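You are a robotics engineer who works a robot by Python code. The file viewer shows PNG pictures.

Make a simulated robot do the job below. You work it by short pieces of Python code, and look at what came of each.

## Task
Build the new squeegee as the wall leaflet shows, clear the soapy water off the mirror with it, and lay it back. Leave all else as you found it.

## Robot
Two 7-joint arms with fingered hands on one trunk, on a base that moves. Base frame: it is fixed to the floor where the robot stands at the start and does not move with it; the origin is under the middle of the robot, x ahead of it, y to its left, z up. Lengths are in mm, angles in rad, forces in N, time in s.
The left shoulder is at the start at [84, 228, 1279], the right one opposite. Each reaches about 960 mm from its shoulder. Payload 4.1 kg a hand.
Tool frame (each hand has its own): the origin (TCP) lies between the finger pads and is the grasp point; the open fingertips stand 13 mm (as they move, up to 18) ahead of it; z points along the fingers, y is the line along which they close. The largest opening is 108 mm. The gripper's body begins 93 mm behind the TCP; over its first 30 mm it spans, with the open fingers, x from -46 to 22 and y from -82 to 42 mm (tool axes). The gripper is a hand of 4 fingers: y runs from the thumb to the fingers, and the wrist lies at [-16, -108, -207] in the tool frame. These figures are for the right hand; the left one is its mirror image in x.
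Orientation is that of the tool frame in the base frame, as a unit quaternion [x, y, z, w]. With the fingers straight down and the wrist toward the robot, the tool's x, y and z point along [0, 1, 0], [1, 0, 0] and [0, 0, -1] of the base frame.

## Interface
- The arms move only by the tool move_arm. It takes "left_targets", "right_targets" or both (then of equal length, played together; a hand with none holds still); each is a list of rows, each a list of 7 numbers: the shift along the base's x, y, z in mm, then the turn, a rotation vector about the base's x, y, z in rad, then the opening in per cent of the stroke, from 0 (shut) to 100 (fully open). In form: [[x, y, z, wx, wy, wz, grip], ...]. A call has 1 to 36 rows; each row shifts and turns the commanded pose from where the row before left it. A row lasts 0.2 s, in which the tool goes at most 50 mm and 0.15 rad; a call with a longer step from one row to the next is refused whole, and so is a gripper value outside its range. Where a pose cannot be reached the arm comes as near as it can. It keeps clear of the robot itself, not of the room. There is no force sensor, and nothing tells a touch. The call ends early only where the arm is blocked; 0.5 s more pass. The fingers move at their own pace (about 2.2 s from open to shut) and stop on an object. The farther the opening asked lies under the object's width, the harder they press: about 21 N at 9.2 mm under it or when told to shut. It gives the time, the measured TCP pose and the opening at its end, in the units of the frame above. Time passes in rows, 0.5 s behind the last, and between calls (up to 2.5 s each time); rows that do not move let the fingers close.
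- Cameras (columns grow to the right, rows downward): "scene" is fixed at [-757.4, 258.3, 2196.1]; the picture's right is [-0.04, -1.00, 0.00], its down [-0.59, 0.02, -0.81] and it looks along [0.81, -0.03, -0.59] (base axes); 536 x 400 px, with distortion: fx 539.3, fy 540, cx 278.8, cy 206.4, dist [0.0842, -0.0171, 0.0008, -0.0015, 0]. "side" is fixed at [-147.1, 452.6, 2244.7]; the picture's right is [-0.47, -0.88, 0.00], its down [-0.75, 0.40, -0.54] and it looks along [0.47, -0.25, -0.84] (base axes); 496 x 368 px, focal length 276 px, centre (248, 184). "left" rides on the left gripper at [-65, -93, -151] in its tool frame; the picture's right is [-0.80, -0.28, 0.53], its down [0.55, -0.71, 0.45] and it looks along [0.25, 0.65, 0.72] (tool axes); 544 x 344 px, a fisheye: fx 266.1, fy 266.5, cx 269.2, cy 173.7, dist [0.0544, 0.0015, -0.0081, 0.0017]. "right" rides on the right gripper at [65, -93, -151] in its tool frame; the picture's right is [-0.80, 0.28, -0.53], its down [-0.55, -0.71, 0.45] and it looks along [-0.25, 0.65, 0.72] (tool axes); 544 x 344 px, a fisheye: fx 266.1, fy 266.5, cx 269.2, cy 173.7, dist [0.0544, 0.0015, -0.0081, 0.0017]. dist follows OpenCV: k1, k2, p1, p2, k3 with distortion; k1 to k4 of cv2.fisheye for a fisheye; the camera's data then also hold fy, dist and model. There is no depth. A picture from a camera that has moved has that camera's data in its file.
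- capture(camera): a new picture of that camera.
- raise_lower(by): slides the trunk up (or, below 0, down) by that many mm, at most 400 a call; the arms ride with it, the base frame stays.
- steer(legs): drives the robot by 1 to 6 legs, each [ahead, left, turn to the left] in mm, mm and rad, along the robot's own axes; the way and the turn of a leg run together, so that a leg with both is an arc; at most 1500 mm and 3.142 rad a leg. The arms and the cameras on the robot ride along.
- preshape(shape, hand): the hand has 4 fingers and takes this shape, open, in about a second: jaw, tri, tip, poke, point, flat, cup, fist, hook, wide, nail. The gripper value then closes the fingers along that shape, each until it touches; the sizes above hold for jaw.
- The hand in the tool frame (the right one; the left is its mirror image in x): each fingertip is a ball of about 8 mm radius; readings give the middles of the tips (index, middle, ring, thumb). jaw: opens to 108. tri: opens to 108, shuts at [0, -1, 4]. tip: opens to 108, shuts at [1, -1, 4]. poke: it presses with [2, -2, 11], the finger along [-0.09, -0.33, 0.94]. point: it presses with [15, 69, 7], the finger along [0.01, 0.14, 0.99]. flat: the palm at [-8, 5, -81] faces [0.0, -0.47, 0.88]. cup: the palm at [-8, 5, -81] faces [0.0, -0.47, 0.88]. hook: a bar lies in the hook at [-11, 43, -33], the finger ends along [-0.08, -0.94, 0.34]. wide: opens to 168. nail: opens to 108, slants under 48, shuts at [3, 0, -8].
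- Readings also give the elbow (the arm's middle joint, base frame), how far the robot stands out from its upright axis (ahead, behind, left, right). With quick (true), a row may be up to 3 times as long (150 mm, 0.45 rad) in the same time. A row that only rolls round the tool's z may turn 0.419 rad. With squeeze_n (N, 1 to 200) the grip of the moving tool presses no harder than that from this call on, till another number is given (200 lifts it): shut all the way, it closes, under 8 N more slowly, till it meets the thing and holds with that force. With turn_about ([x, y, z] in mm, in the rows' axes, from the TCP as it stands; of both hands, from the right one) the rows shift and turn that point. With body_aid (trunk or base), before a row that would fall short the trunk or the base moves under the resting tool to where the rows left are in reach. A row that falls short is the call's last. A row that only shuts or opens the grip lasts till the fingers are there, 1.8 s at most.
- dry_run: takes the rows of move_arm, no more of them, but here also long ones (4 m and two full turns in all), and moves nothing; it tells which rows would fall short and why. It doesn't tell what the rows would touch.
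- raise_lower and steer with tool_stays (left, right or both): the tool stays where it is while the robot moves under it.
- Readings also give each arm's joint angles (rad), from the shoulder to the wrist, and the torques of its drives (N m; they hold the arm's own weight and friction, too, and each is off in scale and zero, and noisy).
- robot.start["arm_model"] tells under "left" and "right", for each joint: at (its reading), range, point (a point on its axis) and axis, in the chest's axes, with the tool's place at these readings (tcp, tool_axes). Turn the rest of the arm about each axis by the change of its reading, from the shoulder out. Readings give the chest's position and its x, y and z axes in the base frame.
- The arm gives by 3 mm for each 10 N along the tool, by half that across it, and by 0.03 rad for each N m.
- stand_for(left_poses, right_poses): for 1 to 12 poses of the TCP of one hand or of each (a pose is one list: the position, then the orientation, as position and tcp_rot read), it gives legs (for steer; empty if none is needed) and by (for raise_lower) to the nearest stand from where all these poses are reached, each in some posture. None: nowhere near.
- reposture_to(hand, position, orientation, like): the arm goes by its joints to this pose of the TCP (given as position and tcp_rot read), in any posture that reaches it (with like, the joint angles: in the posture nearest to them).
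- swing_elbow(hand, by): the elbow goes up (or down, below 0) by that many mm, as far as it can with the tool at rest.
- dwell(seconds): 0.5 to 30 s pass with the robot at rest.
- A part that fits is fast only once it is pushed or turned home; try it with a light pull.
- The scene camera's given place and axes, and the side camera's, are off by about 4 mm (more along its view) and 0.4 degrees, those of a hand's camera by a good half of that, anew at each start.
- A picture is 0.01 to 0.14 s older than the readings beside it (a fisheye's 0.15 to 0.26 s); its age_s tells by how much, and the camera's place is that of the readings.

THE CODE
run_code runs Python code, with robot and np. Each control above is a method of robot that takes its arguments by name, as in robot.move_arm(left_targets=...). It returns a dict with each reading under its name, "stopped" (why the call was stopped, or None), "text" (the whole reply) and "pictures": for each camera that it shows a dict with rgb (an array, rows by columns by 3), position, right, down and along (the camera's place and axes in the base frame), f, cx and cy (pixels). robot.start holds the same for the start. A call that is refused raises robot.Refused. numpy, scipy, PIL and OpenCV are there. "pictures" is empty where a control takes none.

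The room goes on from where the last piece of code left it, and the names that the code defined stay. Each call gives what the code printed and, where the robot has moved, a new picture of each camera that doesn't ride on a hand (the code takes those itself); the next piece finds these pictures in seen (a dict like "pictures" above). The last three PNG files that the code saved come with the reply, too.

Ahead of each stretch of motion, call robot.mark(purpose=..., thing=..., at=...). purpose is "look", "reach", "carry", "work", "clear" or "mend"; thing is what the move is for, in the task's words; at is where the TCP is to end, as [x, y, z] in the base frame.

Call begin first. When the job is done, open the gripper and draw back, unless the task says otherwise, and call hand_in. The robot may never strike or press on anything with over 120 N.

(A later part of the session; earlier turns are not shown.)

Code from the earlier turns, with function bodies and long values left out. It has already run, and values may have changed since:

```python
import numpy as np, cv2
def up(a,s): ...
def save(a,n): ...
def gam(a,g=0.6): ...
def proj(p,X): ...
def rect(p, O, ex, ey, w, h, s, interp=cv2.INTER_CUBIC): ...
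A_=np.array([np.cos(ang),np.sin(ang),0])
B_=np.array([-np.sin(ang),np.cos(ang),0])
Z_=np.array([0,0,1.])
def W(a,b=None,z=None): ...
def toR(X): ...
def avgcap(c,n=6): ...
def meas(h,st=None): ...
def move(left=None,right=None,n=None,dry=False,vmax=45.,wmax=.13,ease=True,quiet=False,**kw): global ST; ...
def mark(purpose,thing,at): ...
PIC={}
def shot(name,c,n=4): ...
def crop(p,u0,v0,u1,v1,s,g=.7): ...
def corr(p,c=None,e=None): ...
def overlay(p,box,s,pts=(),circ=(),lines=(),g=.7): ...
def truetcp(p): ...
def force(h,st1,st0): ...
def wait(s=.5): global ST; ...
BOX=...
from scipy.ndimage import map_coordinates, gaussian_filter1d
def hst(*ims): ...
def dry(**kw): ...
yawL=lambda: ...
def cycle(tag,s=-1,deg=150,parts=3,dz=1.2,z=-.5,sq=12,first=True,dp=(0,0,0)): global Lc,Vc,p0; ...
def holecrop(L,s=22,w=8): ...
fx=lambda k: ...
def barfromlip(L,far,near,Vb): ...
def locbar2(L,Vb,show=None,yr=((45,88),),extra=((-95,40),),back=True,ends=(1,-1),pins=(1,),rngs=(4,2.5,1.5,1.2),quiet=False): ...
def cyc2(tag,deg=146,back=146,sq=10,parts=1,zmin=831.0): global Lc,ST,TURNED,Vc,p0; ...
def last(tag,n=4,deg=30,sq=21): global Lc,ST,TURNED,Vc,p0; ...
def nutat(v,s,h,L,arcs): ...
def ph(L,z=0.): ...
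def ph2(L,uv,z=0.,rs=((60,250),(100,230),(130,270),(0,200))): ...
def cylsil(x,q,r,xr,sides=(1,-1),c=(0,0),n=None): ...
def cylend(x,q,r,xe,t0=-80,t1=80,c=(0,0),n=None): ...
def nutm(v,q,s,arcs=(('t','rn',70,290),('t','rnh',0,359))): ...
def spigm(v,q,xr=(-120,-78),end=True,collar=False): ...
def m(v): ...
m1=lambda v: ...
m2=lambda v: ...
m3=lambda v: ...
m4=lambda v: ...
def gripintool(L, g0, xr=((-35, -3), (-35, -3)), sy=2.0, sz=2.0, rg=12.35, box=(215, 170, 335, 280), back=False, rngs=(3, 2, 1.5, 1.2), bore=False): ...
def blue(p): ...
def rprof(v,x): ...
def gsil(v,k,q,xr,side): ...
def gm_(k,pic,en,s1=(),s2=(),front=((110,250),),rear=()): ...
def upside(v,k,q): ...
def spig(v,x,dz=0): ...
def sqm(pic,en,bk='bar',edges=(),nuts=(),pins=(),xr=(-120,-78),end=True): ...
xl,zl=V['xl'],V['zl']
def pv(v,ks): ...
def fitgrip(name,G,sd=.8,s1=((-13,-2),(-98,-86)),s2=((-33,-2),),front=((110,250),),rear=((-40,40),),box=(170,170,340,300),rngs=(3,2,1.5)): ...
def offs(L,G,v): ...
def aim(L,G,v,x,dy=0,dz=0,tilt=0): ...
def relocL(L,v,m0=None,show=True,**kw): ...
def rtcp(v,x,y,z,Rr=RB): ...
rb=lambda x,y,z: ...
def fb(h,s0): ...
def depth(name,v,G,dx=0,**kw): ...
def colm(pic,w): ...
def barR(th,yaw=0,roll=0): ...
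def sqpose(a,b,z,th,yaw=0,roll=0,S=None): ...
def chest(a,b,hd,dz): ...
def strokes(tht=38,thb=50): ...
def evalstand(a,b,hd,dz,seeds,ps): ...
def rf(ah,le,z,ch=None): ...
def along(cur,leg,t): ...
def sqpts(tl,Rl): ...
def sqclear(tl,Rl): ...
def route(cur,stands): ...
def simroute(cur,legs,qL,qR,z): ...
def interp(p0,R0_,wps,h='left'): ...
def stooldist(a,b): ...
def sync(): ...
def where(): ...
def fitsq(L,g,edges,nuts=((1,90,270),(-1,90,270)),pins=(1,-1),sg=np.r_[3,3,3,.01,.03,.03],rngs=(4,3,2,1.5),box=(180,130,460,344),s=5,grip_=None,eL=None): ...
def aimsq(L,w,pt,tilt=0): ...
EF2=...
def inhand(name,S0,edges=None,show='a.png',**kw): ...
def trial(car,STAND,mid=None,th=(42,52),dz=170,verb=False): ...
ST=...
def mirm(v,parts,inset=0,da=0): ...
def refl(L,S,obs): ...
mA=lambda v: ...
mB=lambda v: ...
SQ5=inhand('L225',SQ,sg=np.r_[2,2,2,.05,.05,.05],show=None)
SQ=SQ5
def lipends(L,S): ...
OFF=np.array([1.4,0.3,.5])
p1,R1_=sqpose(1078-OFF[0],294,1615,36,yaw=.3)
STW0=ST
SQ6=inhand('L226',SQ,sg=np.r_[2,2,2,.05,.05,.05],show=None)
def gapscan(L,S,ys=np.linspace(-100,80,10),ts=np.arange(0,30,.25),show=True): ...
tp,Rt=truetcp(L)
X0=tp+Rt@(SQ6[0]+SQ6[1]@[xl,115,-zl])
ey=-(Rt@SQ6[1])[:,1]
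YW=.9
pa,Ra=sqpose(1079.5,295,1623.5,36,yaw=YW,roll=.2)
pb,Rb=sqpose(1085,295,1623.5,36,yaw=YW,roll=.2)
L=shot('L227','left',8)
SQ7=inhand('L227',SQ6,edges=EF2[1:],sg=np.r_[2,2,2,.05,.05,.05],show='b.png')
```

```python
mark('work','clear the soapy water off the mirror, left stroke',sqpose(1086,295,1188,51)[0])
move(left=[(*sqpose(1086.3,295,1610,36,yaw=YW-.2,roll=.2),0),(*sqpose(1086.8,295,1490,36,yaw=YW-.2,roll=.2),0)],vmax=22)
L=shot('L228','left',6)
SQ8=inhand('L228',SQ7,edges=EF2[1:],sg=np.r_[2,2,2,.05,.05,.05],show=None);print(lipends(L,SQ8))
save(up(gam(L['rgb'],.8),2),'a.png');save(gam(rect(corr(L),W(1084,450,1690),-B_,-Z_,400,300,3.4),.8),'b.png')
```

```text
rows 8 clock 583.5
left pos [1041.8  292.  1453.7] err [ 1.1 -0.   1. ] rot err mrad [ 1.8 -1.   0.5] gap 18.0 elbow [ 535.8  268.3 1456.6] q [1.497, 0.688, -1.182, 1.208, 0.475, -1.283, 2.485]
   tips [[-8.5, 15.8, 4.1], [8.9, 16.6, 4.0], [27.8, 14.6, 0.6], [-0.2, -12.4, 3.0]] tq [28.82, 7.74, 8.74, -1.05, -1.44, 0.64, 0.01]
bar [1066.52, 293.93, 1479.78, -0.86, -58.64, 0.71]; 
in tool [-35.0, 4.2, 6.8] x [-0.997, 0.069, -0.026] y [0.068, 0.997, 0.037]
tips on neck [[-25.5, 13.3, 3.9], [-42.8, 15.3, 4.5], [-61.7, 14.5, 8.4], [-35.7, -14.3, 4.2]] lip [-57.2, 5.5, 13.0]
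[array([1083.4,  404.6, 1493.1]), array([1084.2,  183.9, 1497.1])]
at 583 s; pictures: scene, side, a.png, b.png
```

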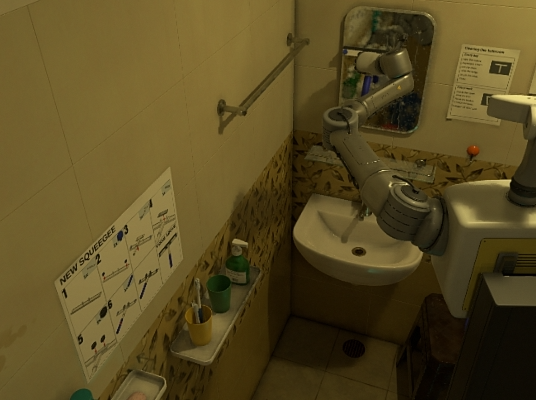

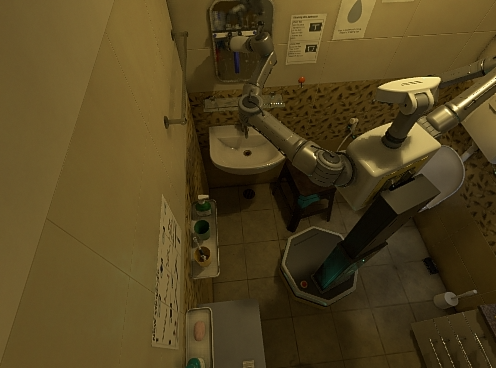

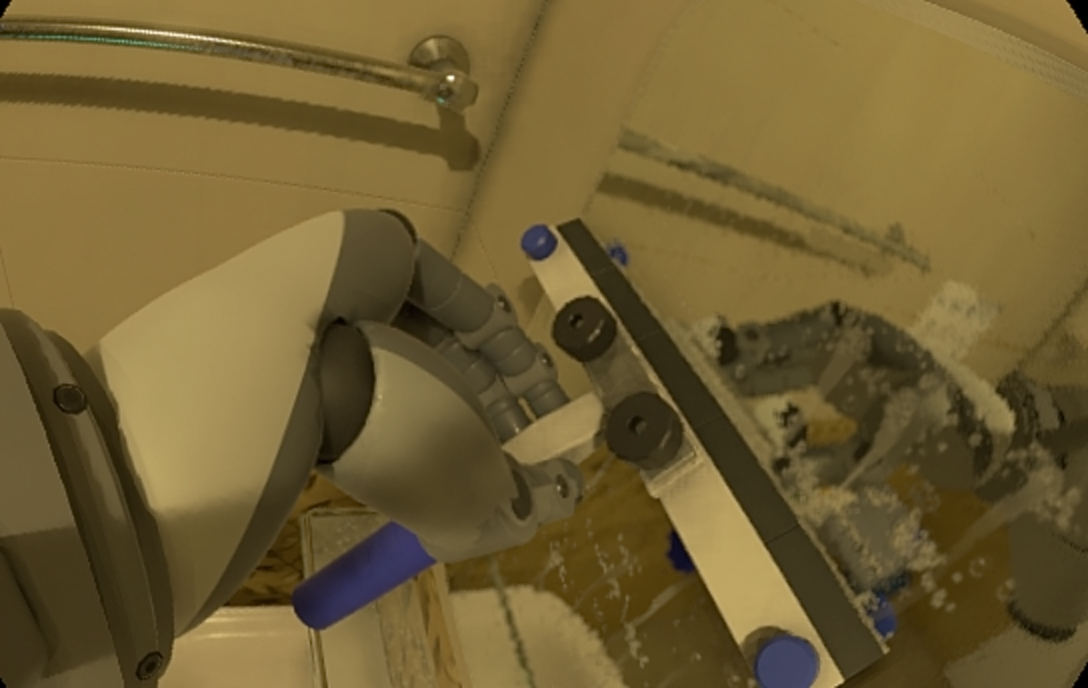

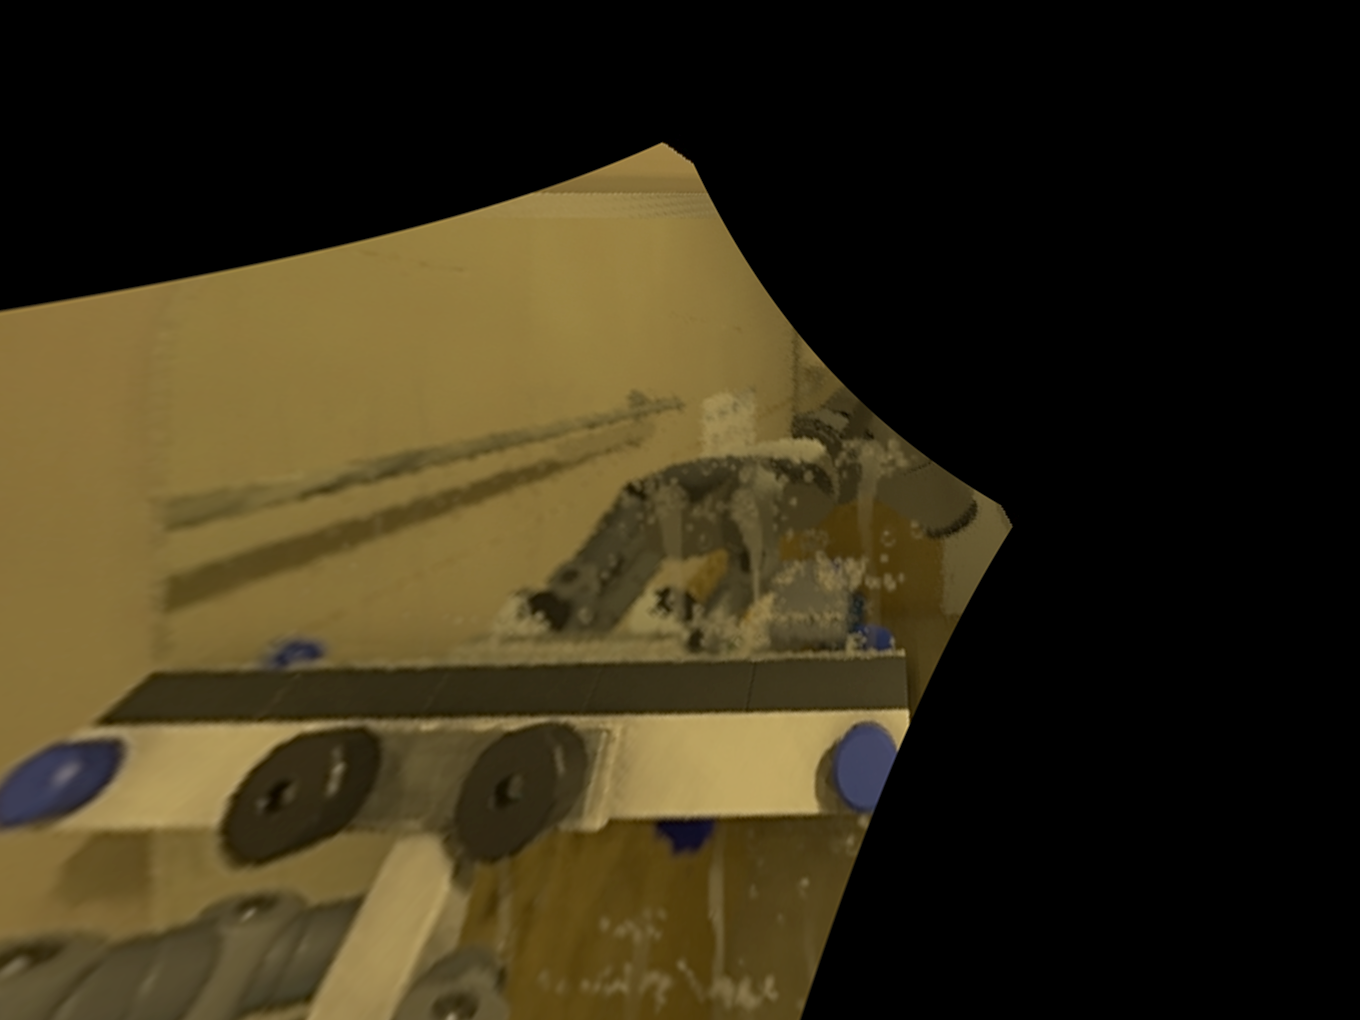

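```python
Sc=avgcap('scene',16);Sd=avgcap('side',16);PIC['SC1']=Sc;PIC['SD1b']=Sd
f=lambda p:gam(rect(p,W(1085,430,1660),-B_,-Z_,360,220,2),.7)
save(np.vstack([hst(f(PIC['SC0']),f(Sc)),hst(f(PIC['SD0']),f(Sd))]),'a.png')
f=lambda p:gam(rect(corr(p),W(1084,420,1640),-B_,-Z_,330,170,4),.8)
save(np.vstack([f(PIC['L224']),f(L)]),'b.png')
save(crop(L,290,100,544,344,5,.7),'c.png')
```

```text
at 583 s; pictures: a.png, b.png, c.png
```

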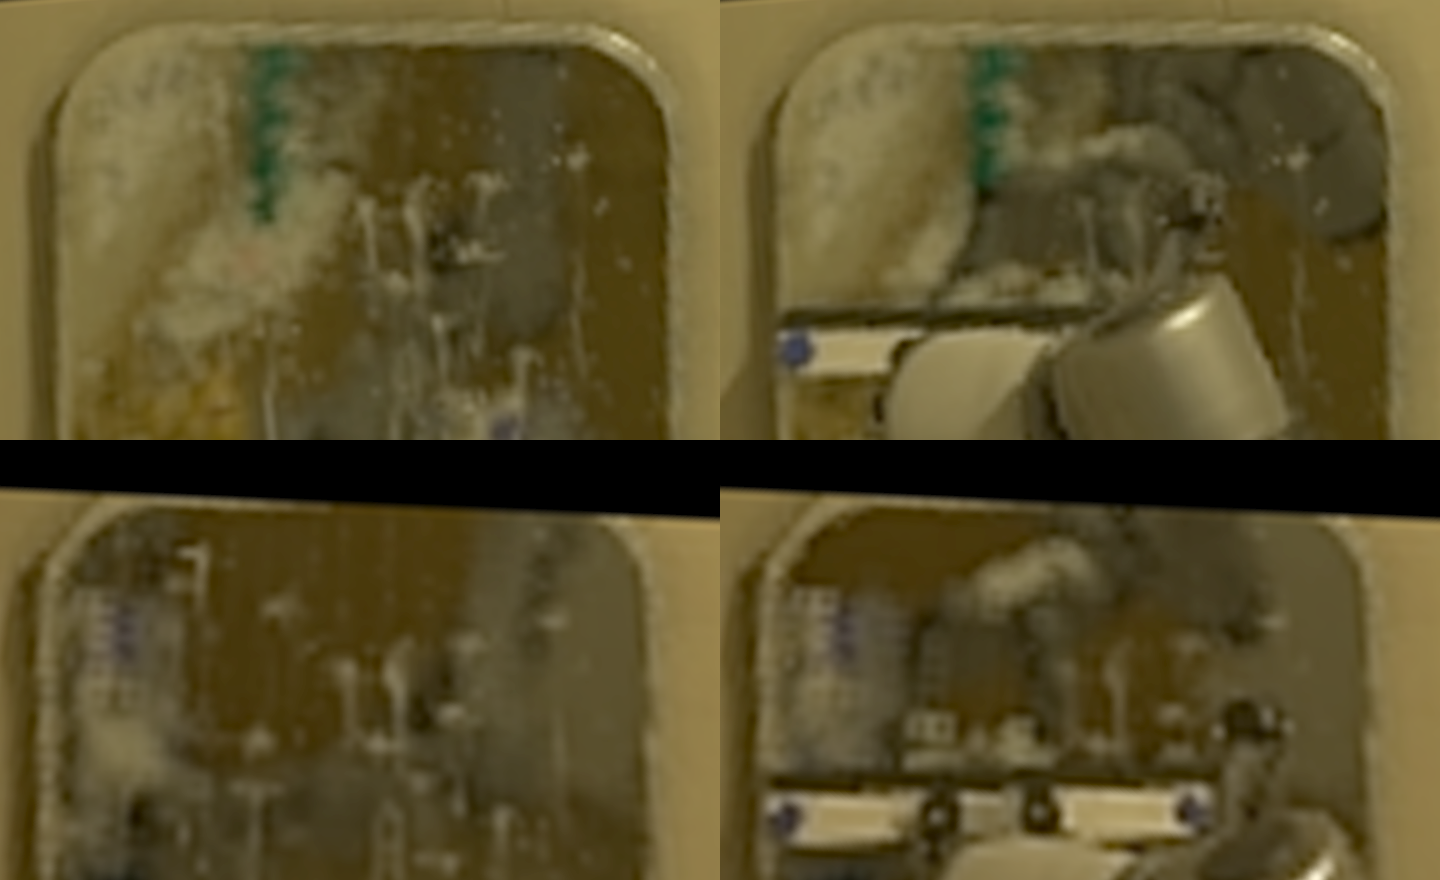

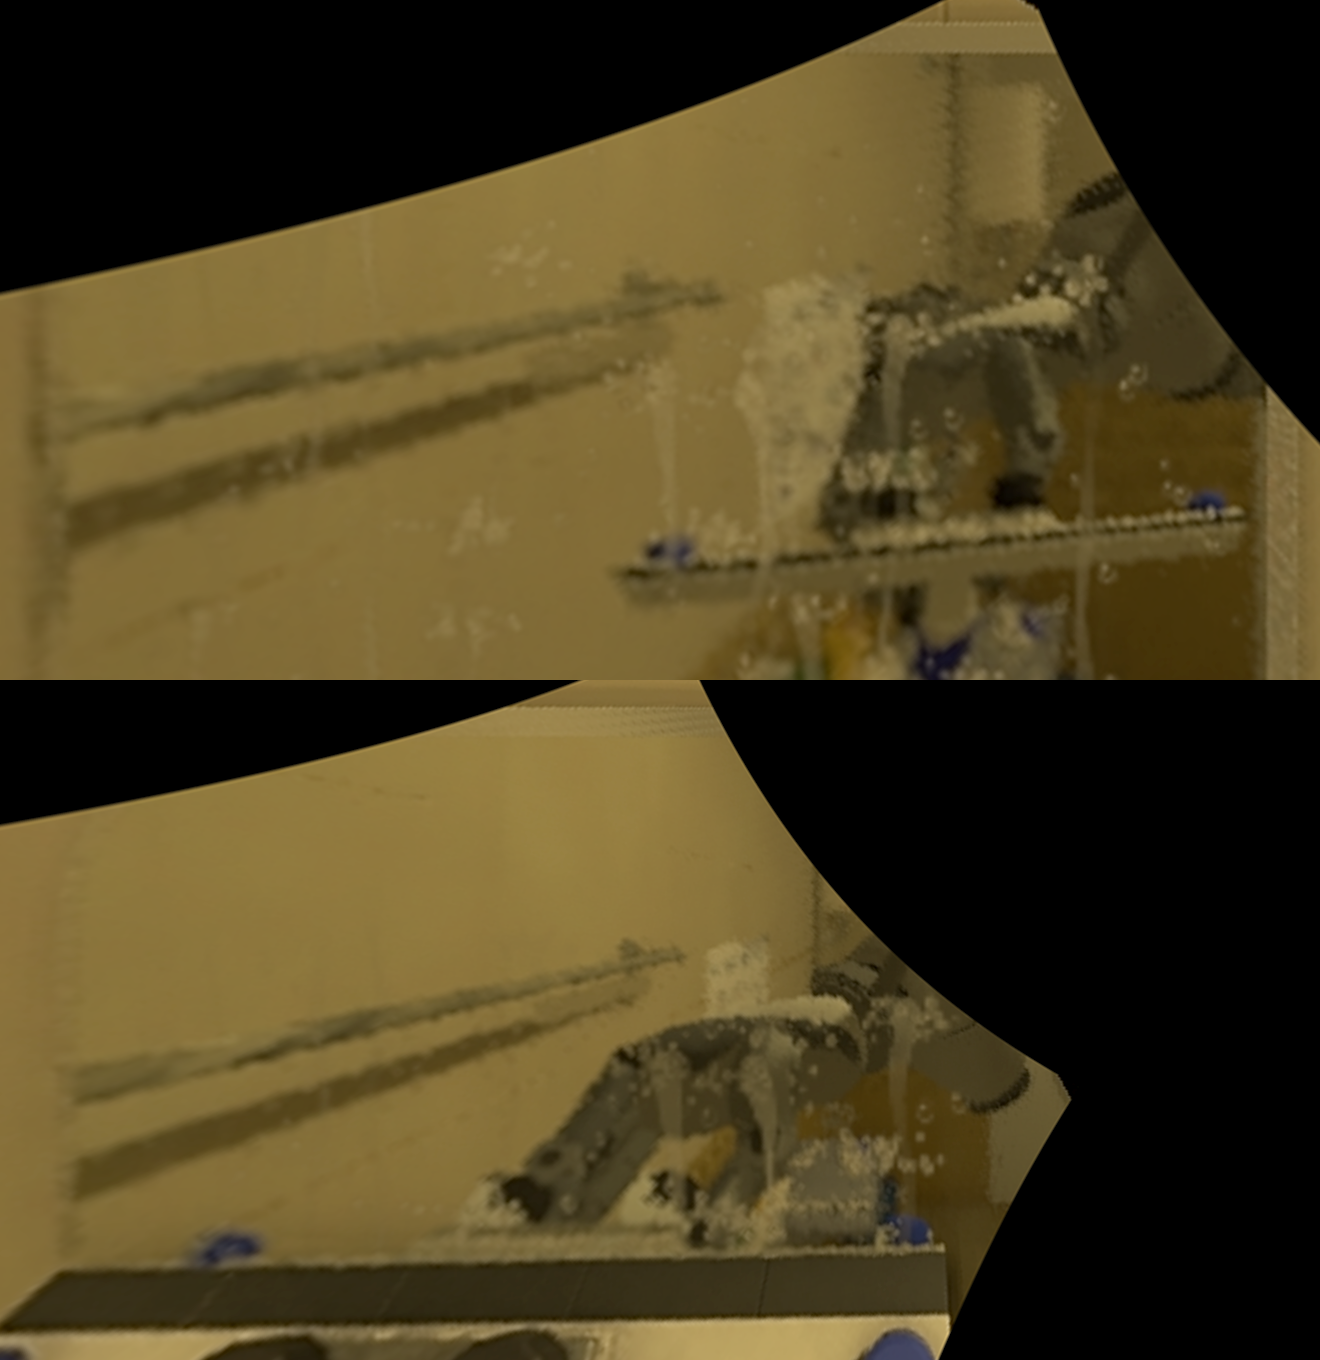

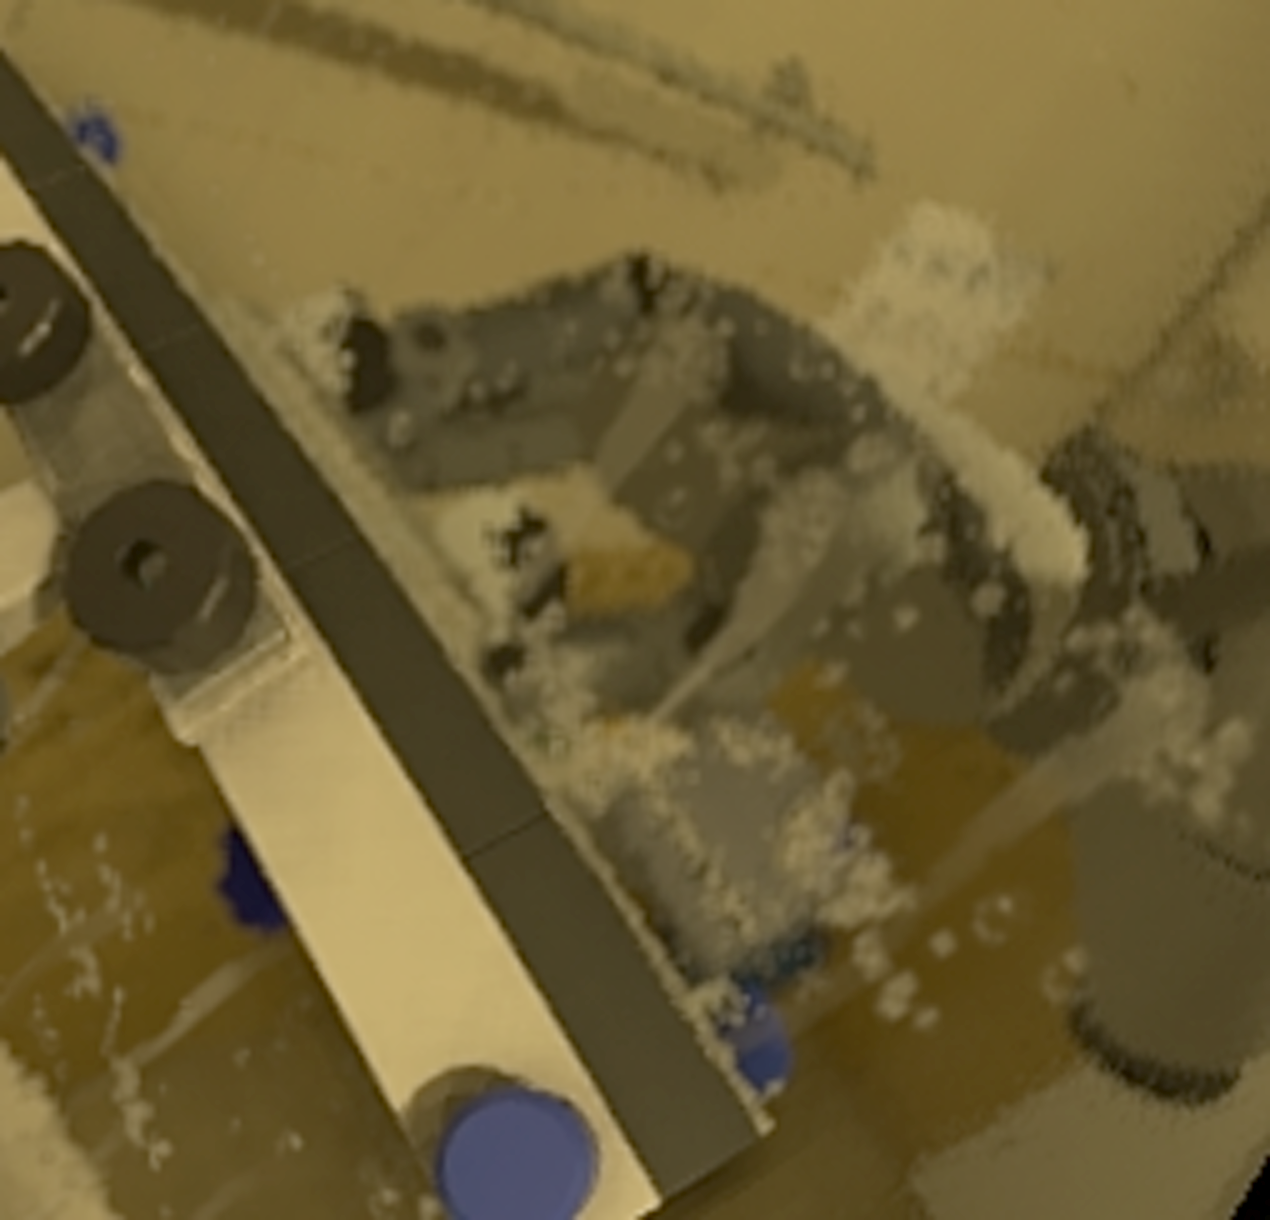

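```python
wait(.5);L=shot('L229','left',8)
SQ9=inhand('L229',SQ8,edges=EF2[1:],sg=np.r_[2,2,2,.05,.05,.05],show='b.png',grip_=(-170,-140));print(lipends(L,SQ9),toR(meas('left')[0]),force('left',ST,STW0))
def lipview(L,S,s=6):
    tp,Rt=truetcp(L);X0=tp+Rt@(S[0]+S[1]@[xl,115,-zl]);ey=-(Rt@S[1])[:,1]
    return gam(rect(corr(L),X0+25*A_,ey,-A_,230,45,s),.7)
save(np.vstack([lipview(PIC['L226'],SQ6),lipview(PIC['L227'],SQ7),lipview(PIC['L228'],SQ8),lipview(L,SQ9)]),'a.png')
save(hst(*[crop(PIC[k],400,295,460,344,8,.7) for k in('L226','L227','L229')]),'c.png')
```

```text
bar [1066.95, 294.52, 1478.95, -0.12, -57.63, 0.65]; 
in tool [-34.6, 5.1, 8.1] x [-0.998, 0.062, -0.009] y [0.062, 0.998, 0.027]
tips on neck [[-25.3, 12.2, 4.6], [-42.6, 14.1, 4.9], [-61.6, 13.2, 8.4], [-35.4, -15.4, 5.0]] lip [-56.7, 6.2, 14.7]
[array([1083.6,  405.2, 1493.2]), array([1085.4,  184.4, 1494.7])] [1041.8  292.  1453.8] [ 0.8 -0.1 -0.4]
at 584 s; pictures: scene, side, b.png, a.png, c.png
```

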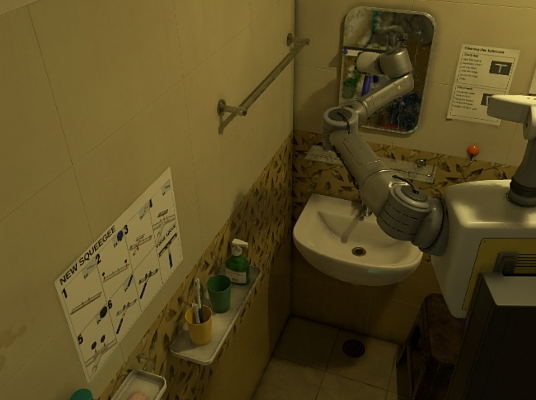

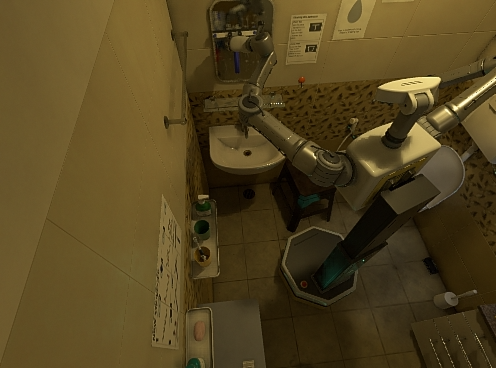

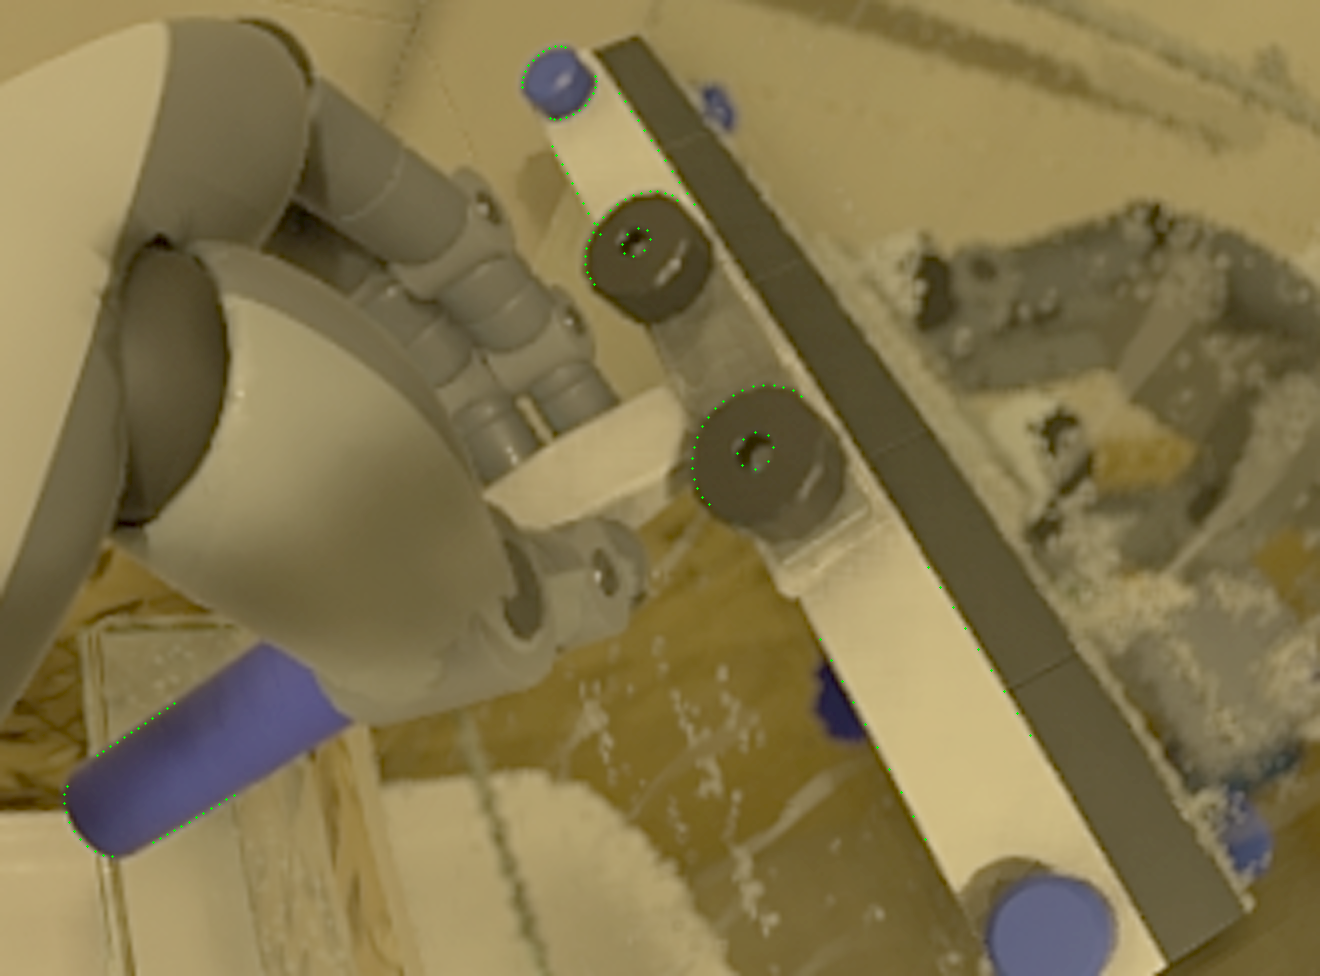

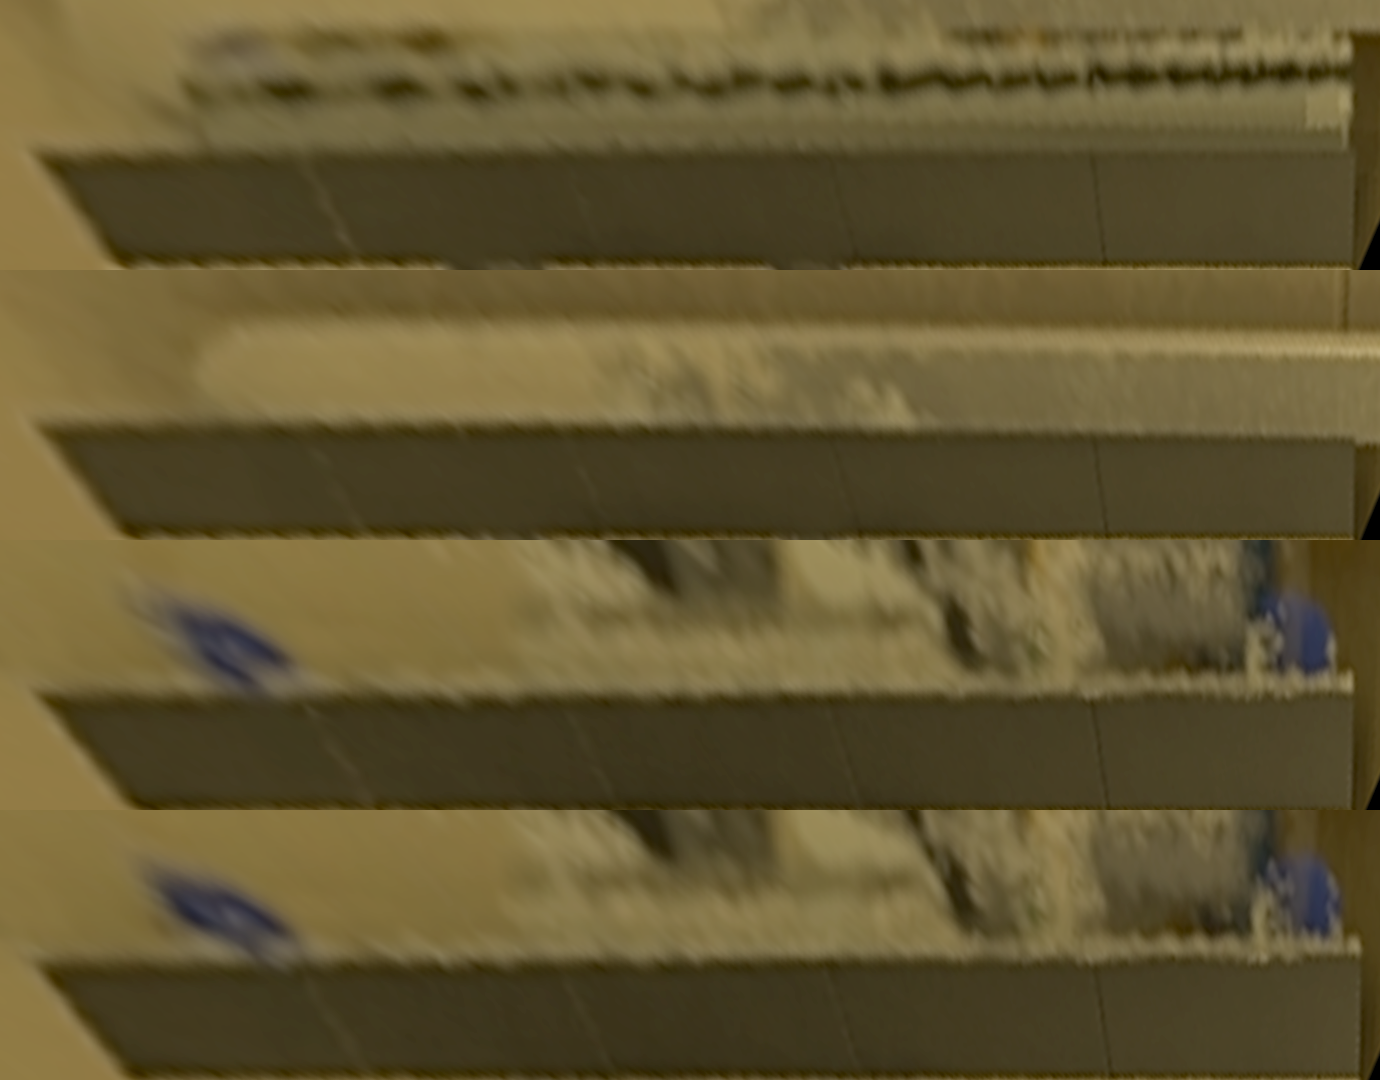

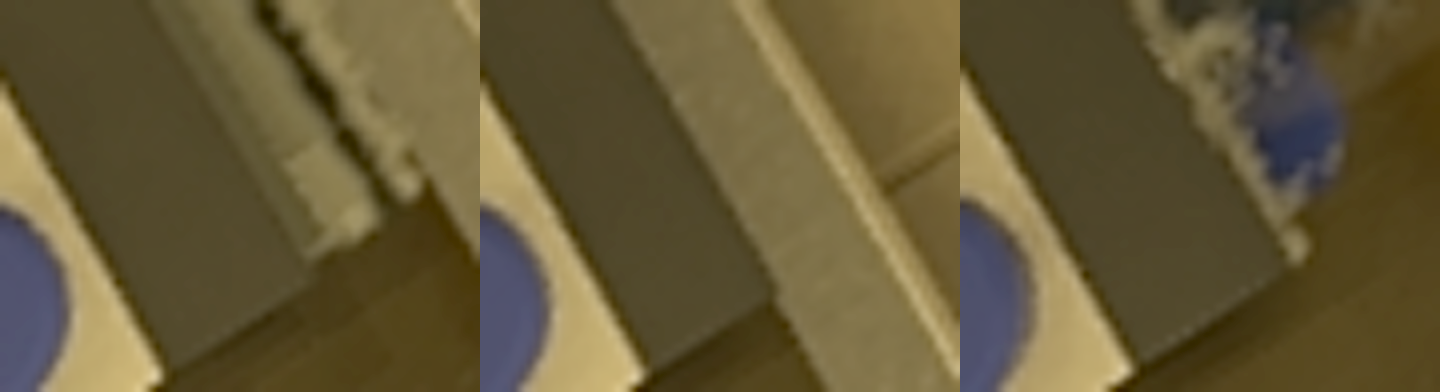

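```python
R=shot('R229','right',8)
def ledge(v,parts):
    S=[]
    for k,b0,b1 in parts:
        a,z={'rail':(v['ra'],v['rz']),'edge':(v['ea'],v['ez'])}[k];S.append((W(a,b0,z),W(a,b1,z)))
    return S
v=dict(ra=992,rz=1083,ea=984,ez=1059)
ims=[overlay(PIC['L229'],(130,235,260,344),7,lines=ledge(v,[('rail',150,500),('edge',150,510)]),g=.6),overlay(PIC['L224'],(200,250,320,344),7,lines=ledge(v,[('rail',150,500),('edge',150,510)]),g=.6)]
save(hst(*ims),'a.png');save(overlay(R,(160,190,260,305),10,lines=ledge(v,[('rail',25,490),('edge',6,510)]),g=.7),'b.png');save(crop(R,160,190,260,305,10,.7),'c.png')
```

```text
at 584 s; pictures: a.png, b.png, c.png
```

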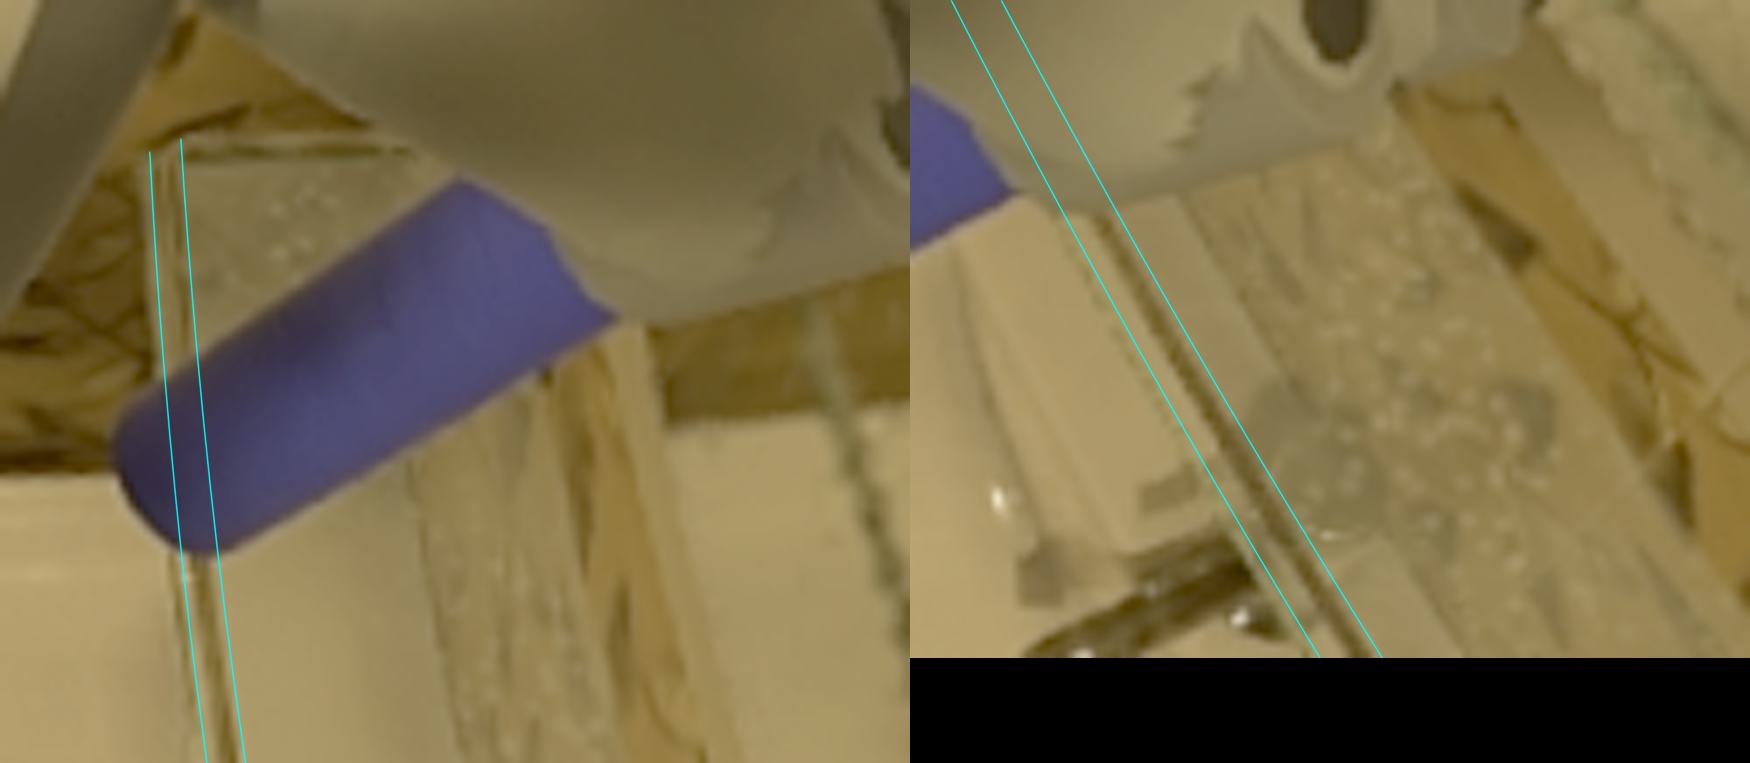

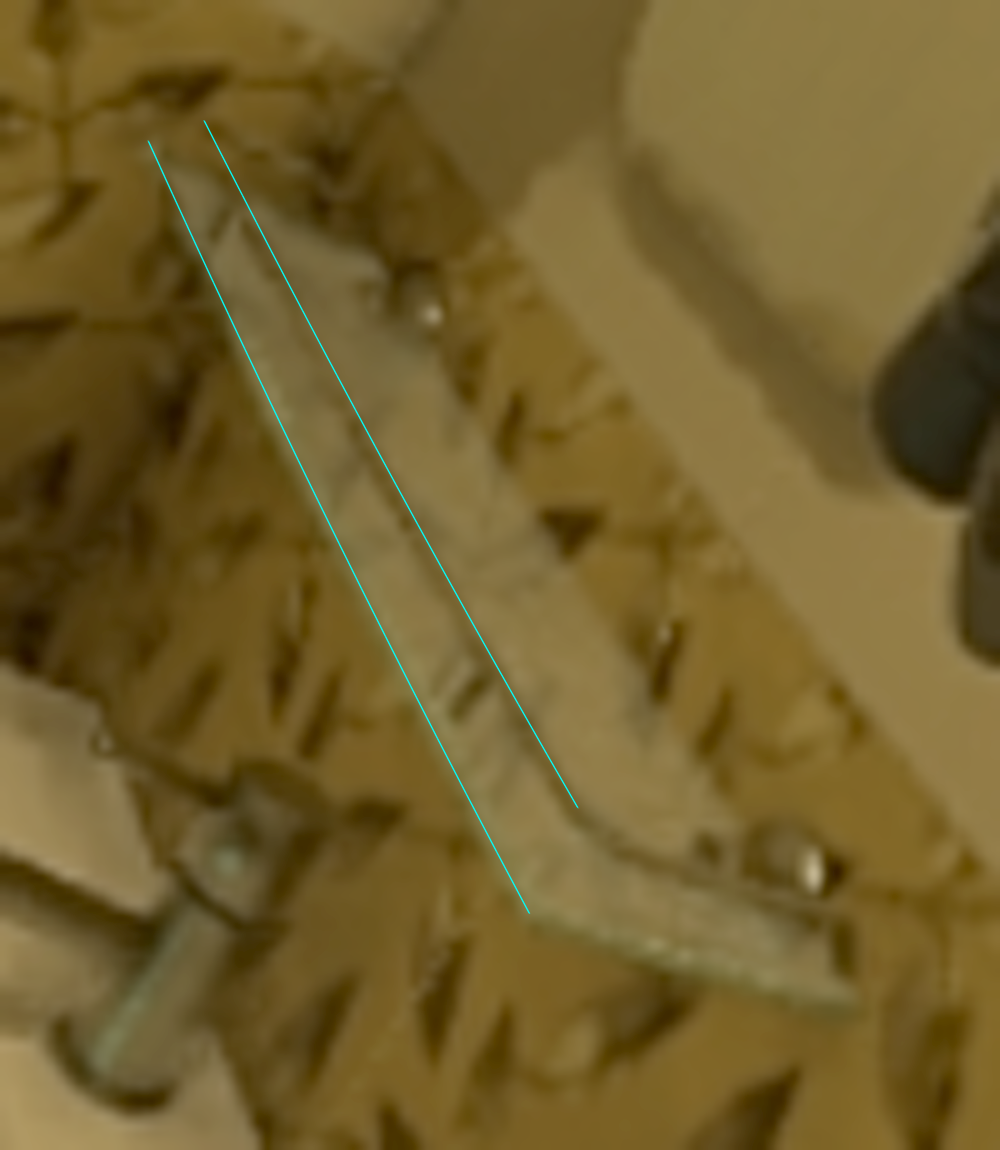

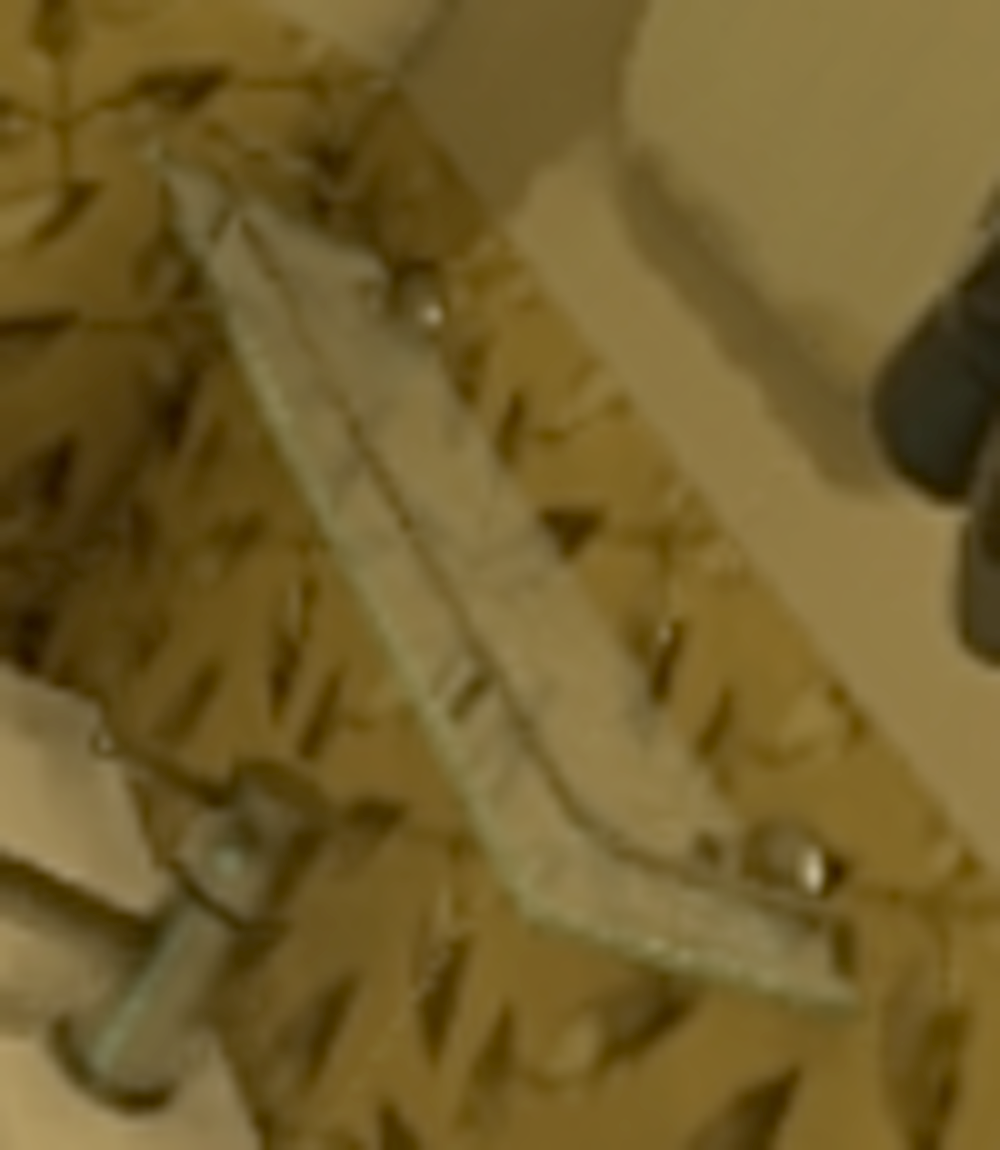

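```python
import inspect,time
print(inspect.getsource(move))
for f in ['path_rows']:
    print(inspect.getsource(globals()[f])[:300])
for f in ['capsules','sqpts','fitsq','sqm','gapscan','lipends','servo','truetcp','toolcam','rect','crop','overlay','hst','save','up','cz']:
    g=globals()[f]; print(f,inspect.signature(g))
print(BOX)
a=shot('SC1','scene');b=shot('SD1','side');c=shot('L230','left');d=shot('R230','right')
from PIL import Image
def grid(ims):
    H=max(i.shape[0] for i in ims);return np.hstack([np.pad(i,((0,H-i.shape[0]),(0,0),(0,0))) for i in ims])
Image.fromarray(np.clip(grid([a['rgb'],b['rgb']]),0,255).astype(np.uint8)).resize((2064,800),Image.LANCZOS).save('a.png')
Image.fromarray(np.clip(grid([c['rgb'],d['rgb']]),0,255).astype(np.uint8)).resize((2176,688),Image.LANCZOS).save('b.png')
```

```text
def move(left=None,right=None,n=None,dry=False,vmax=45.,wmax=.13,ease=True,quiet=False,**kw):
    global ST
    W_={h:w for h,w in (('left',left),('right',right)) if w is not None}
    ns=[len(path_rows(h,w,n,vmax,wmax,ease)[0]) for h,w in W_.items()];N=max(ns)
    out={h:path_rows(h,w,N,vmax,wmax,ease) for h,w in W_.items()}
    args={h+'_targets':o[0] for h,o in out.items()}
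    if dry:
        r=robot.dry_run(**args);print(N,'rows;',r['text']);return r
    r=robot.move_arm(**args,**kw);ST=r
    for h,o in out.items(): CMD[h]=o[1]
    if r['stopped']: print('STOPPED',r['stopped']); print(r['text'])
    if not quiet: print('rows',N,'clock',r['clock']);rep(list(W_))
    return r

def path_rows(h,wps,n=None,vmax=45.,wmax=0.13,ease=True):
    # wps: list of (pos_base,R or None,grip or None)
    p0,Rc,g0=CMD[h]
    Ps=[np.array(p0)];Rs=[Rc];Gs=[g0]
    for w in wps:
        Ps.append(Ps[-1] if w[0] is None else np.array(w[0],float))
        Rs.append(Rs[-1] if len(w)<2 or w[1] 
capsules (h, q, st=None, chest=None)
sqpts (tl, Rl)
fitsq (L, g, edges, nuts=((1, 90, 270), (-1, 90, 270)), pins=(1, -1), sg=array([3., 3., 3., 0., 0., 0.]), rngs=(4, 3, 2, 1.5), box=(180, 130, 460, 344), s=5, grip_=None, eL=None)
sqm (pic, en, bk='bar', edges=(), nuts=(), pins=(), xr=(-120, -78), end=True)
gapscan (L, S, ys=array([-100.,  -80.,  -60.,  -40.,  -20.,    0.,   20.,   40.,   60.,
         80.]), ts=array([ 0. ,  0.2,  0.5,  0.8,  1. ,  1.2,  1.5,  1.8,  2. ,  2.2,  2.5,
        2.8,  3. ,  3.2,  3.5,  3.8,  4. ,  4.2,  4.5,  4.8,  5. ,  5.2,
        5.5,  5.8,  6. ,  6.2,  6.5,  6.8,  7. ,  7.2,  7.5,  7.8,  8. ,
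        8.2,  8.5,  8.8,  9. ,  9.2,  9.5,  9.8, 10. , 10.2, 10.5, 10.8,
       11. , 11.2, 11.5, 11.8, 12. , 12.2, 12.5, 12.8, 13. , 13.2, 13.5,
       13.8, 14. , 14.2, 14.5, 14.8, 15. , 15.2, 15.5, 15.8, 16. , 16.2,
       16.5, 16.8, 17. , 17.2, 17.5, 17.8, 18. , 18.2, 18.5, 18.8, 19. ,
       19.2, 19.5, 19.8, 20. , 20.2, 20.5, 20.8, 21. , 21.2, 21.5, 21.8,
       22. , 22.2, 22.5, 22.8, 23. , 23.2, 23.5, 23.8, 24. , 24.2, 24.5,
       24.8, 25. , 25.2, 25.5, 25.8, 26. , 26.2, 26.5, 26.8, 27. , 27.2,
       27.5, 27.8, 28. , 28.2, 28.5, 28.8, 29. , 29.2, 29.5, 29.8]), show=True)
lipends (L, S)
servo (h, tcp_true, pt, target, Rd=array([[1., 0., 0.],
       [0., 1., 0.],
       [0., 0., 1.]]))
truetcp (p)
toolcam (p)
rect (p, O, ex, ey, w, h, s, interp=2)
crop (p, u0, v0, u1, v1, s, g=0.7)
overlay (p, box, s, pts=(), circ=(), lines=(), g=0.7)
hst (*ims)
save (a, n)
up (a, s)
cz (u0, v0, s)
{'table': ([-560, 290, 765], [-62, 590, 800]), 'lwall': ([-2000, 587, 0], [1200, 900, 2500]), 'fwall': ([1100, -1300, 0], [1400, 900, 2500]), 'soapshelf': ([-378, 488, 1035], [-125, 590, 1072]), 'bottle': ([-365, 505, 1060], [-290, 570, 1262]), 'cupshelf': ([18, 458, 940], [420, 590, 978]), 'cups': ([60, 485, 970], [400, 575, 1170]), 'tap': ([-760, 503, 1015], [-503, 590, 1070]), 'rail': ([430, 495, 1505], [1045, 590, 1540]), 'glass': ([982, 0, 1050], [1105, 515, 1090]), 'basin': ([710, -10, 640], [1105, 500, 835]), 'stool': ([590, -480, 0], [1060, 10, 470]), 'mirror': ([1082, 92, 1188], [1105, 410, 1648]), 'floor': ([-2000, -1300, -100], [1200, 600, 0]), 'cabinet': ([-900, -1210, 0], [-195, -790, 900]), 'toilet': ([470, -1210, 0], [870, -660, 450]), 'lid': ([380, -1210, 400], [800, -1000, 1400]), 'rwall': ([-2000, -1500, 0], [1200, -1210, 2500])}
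at 584 s; pictures: none, as the robot has not moved
```

View /tmp/a.png

```text
The path /tmp/a.png does not exist. Please provide a valid path.
```

```python
import os; print(os.getcwd()); print(a['rgb'].dtype,a['rgb'].max())
save(up(grid([a['rgb'],b['rgb']]),2),'a.png');save(up(grid([c['rgb'],d['rgb']]),2),'b.png')
```

```text
/workdir/runs/start0
uint8 251
at 584 s; pictures: none, as the robot has not moved
```

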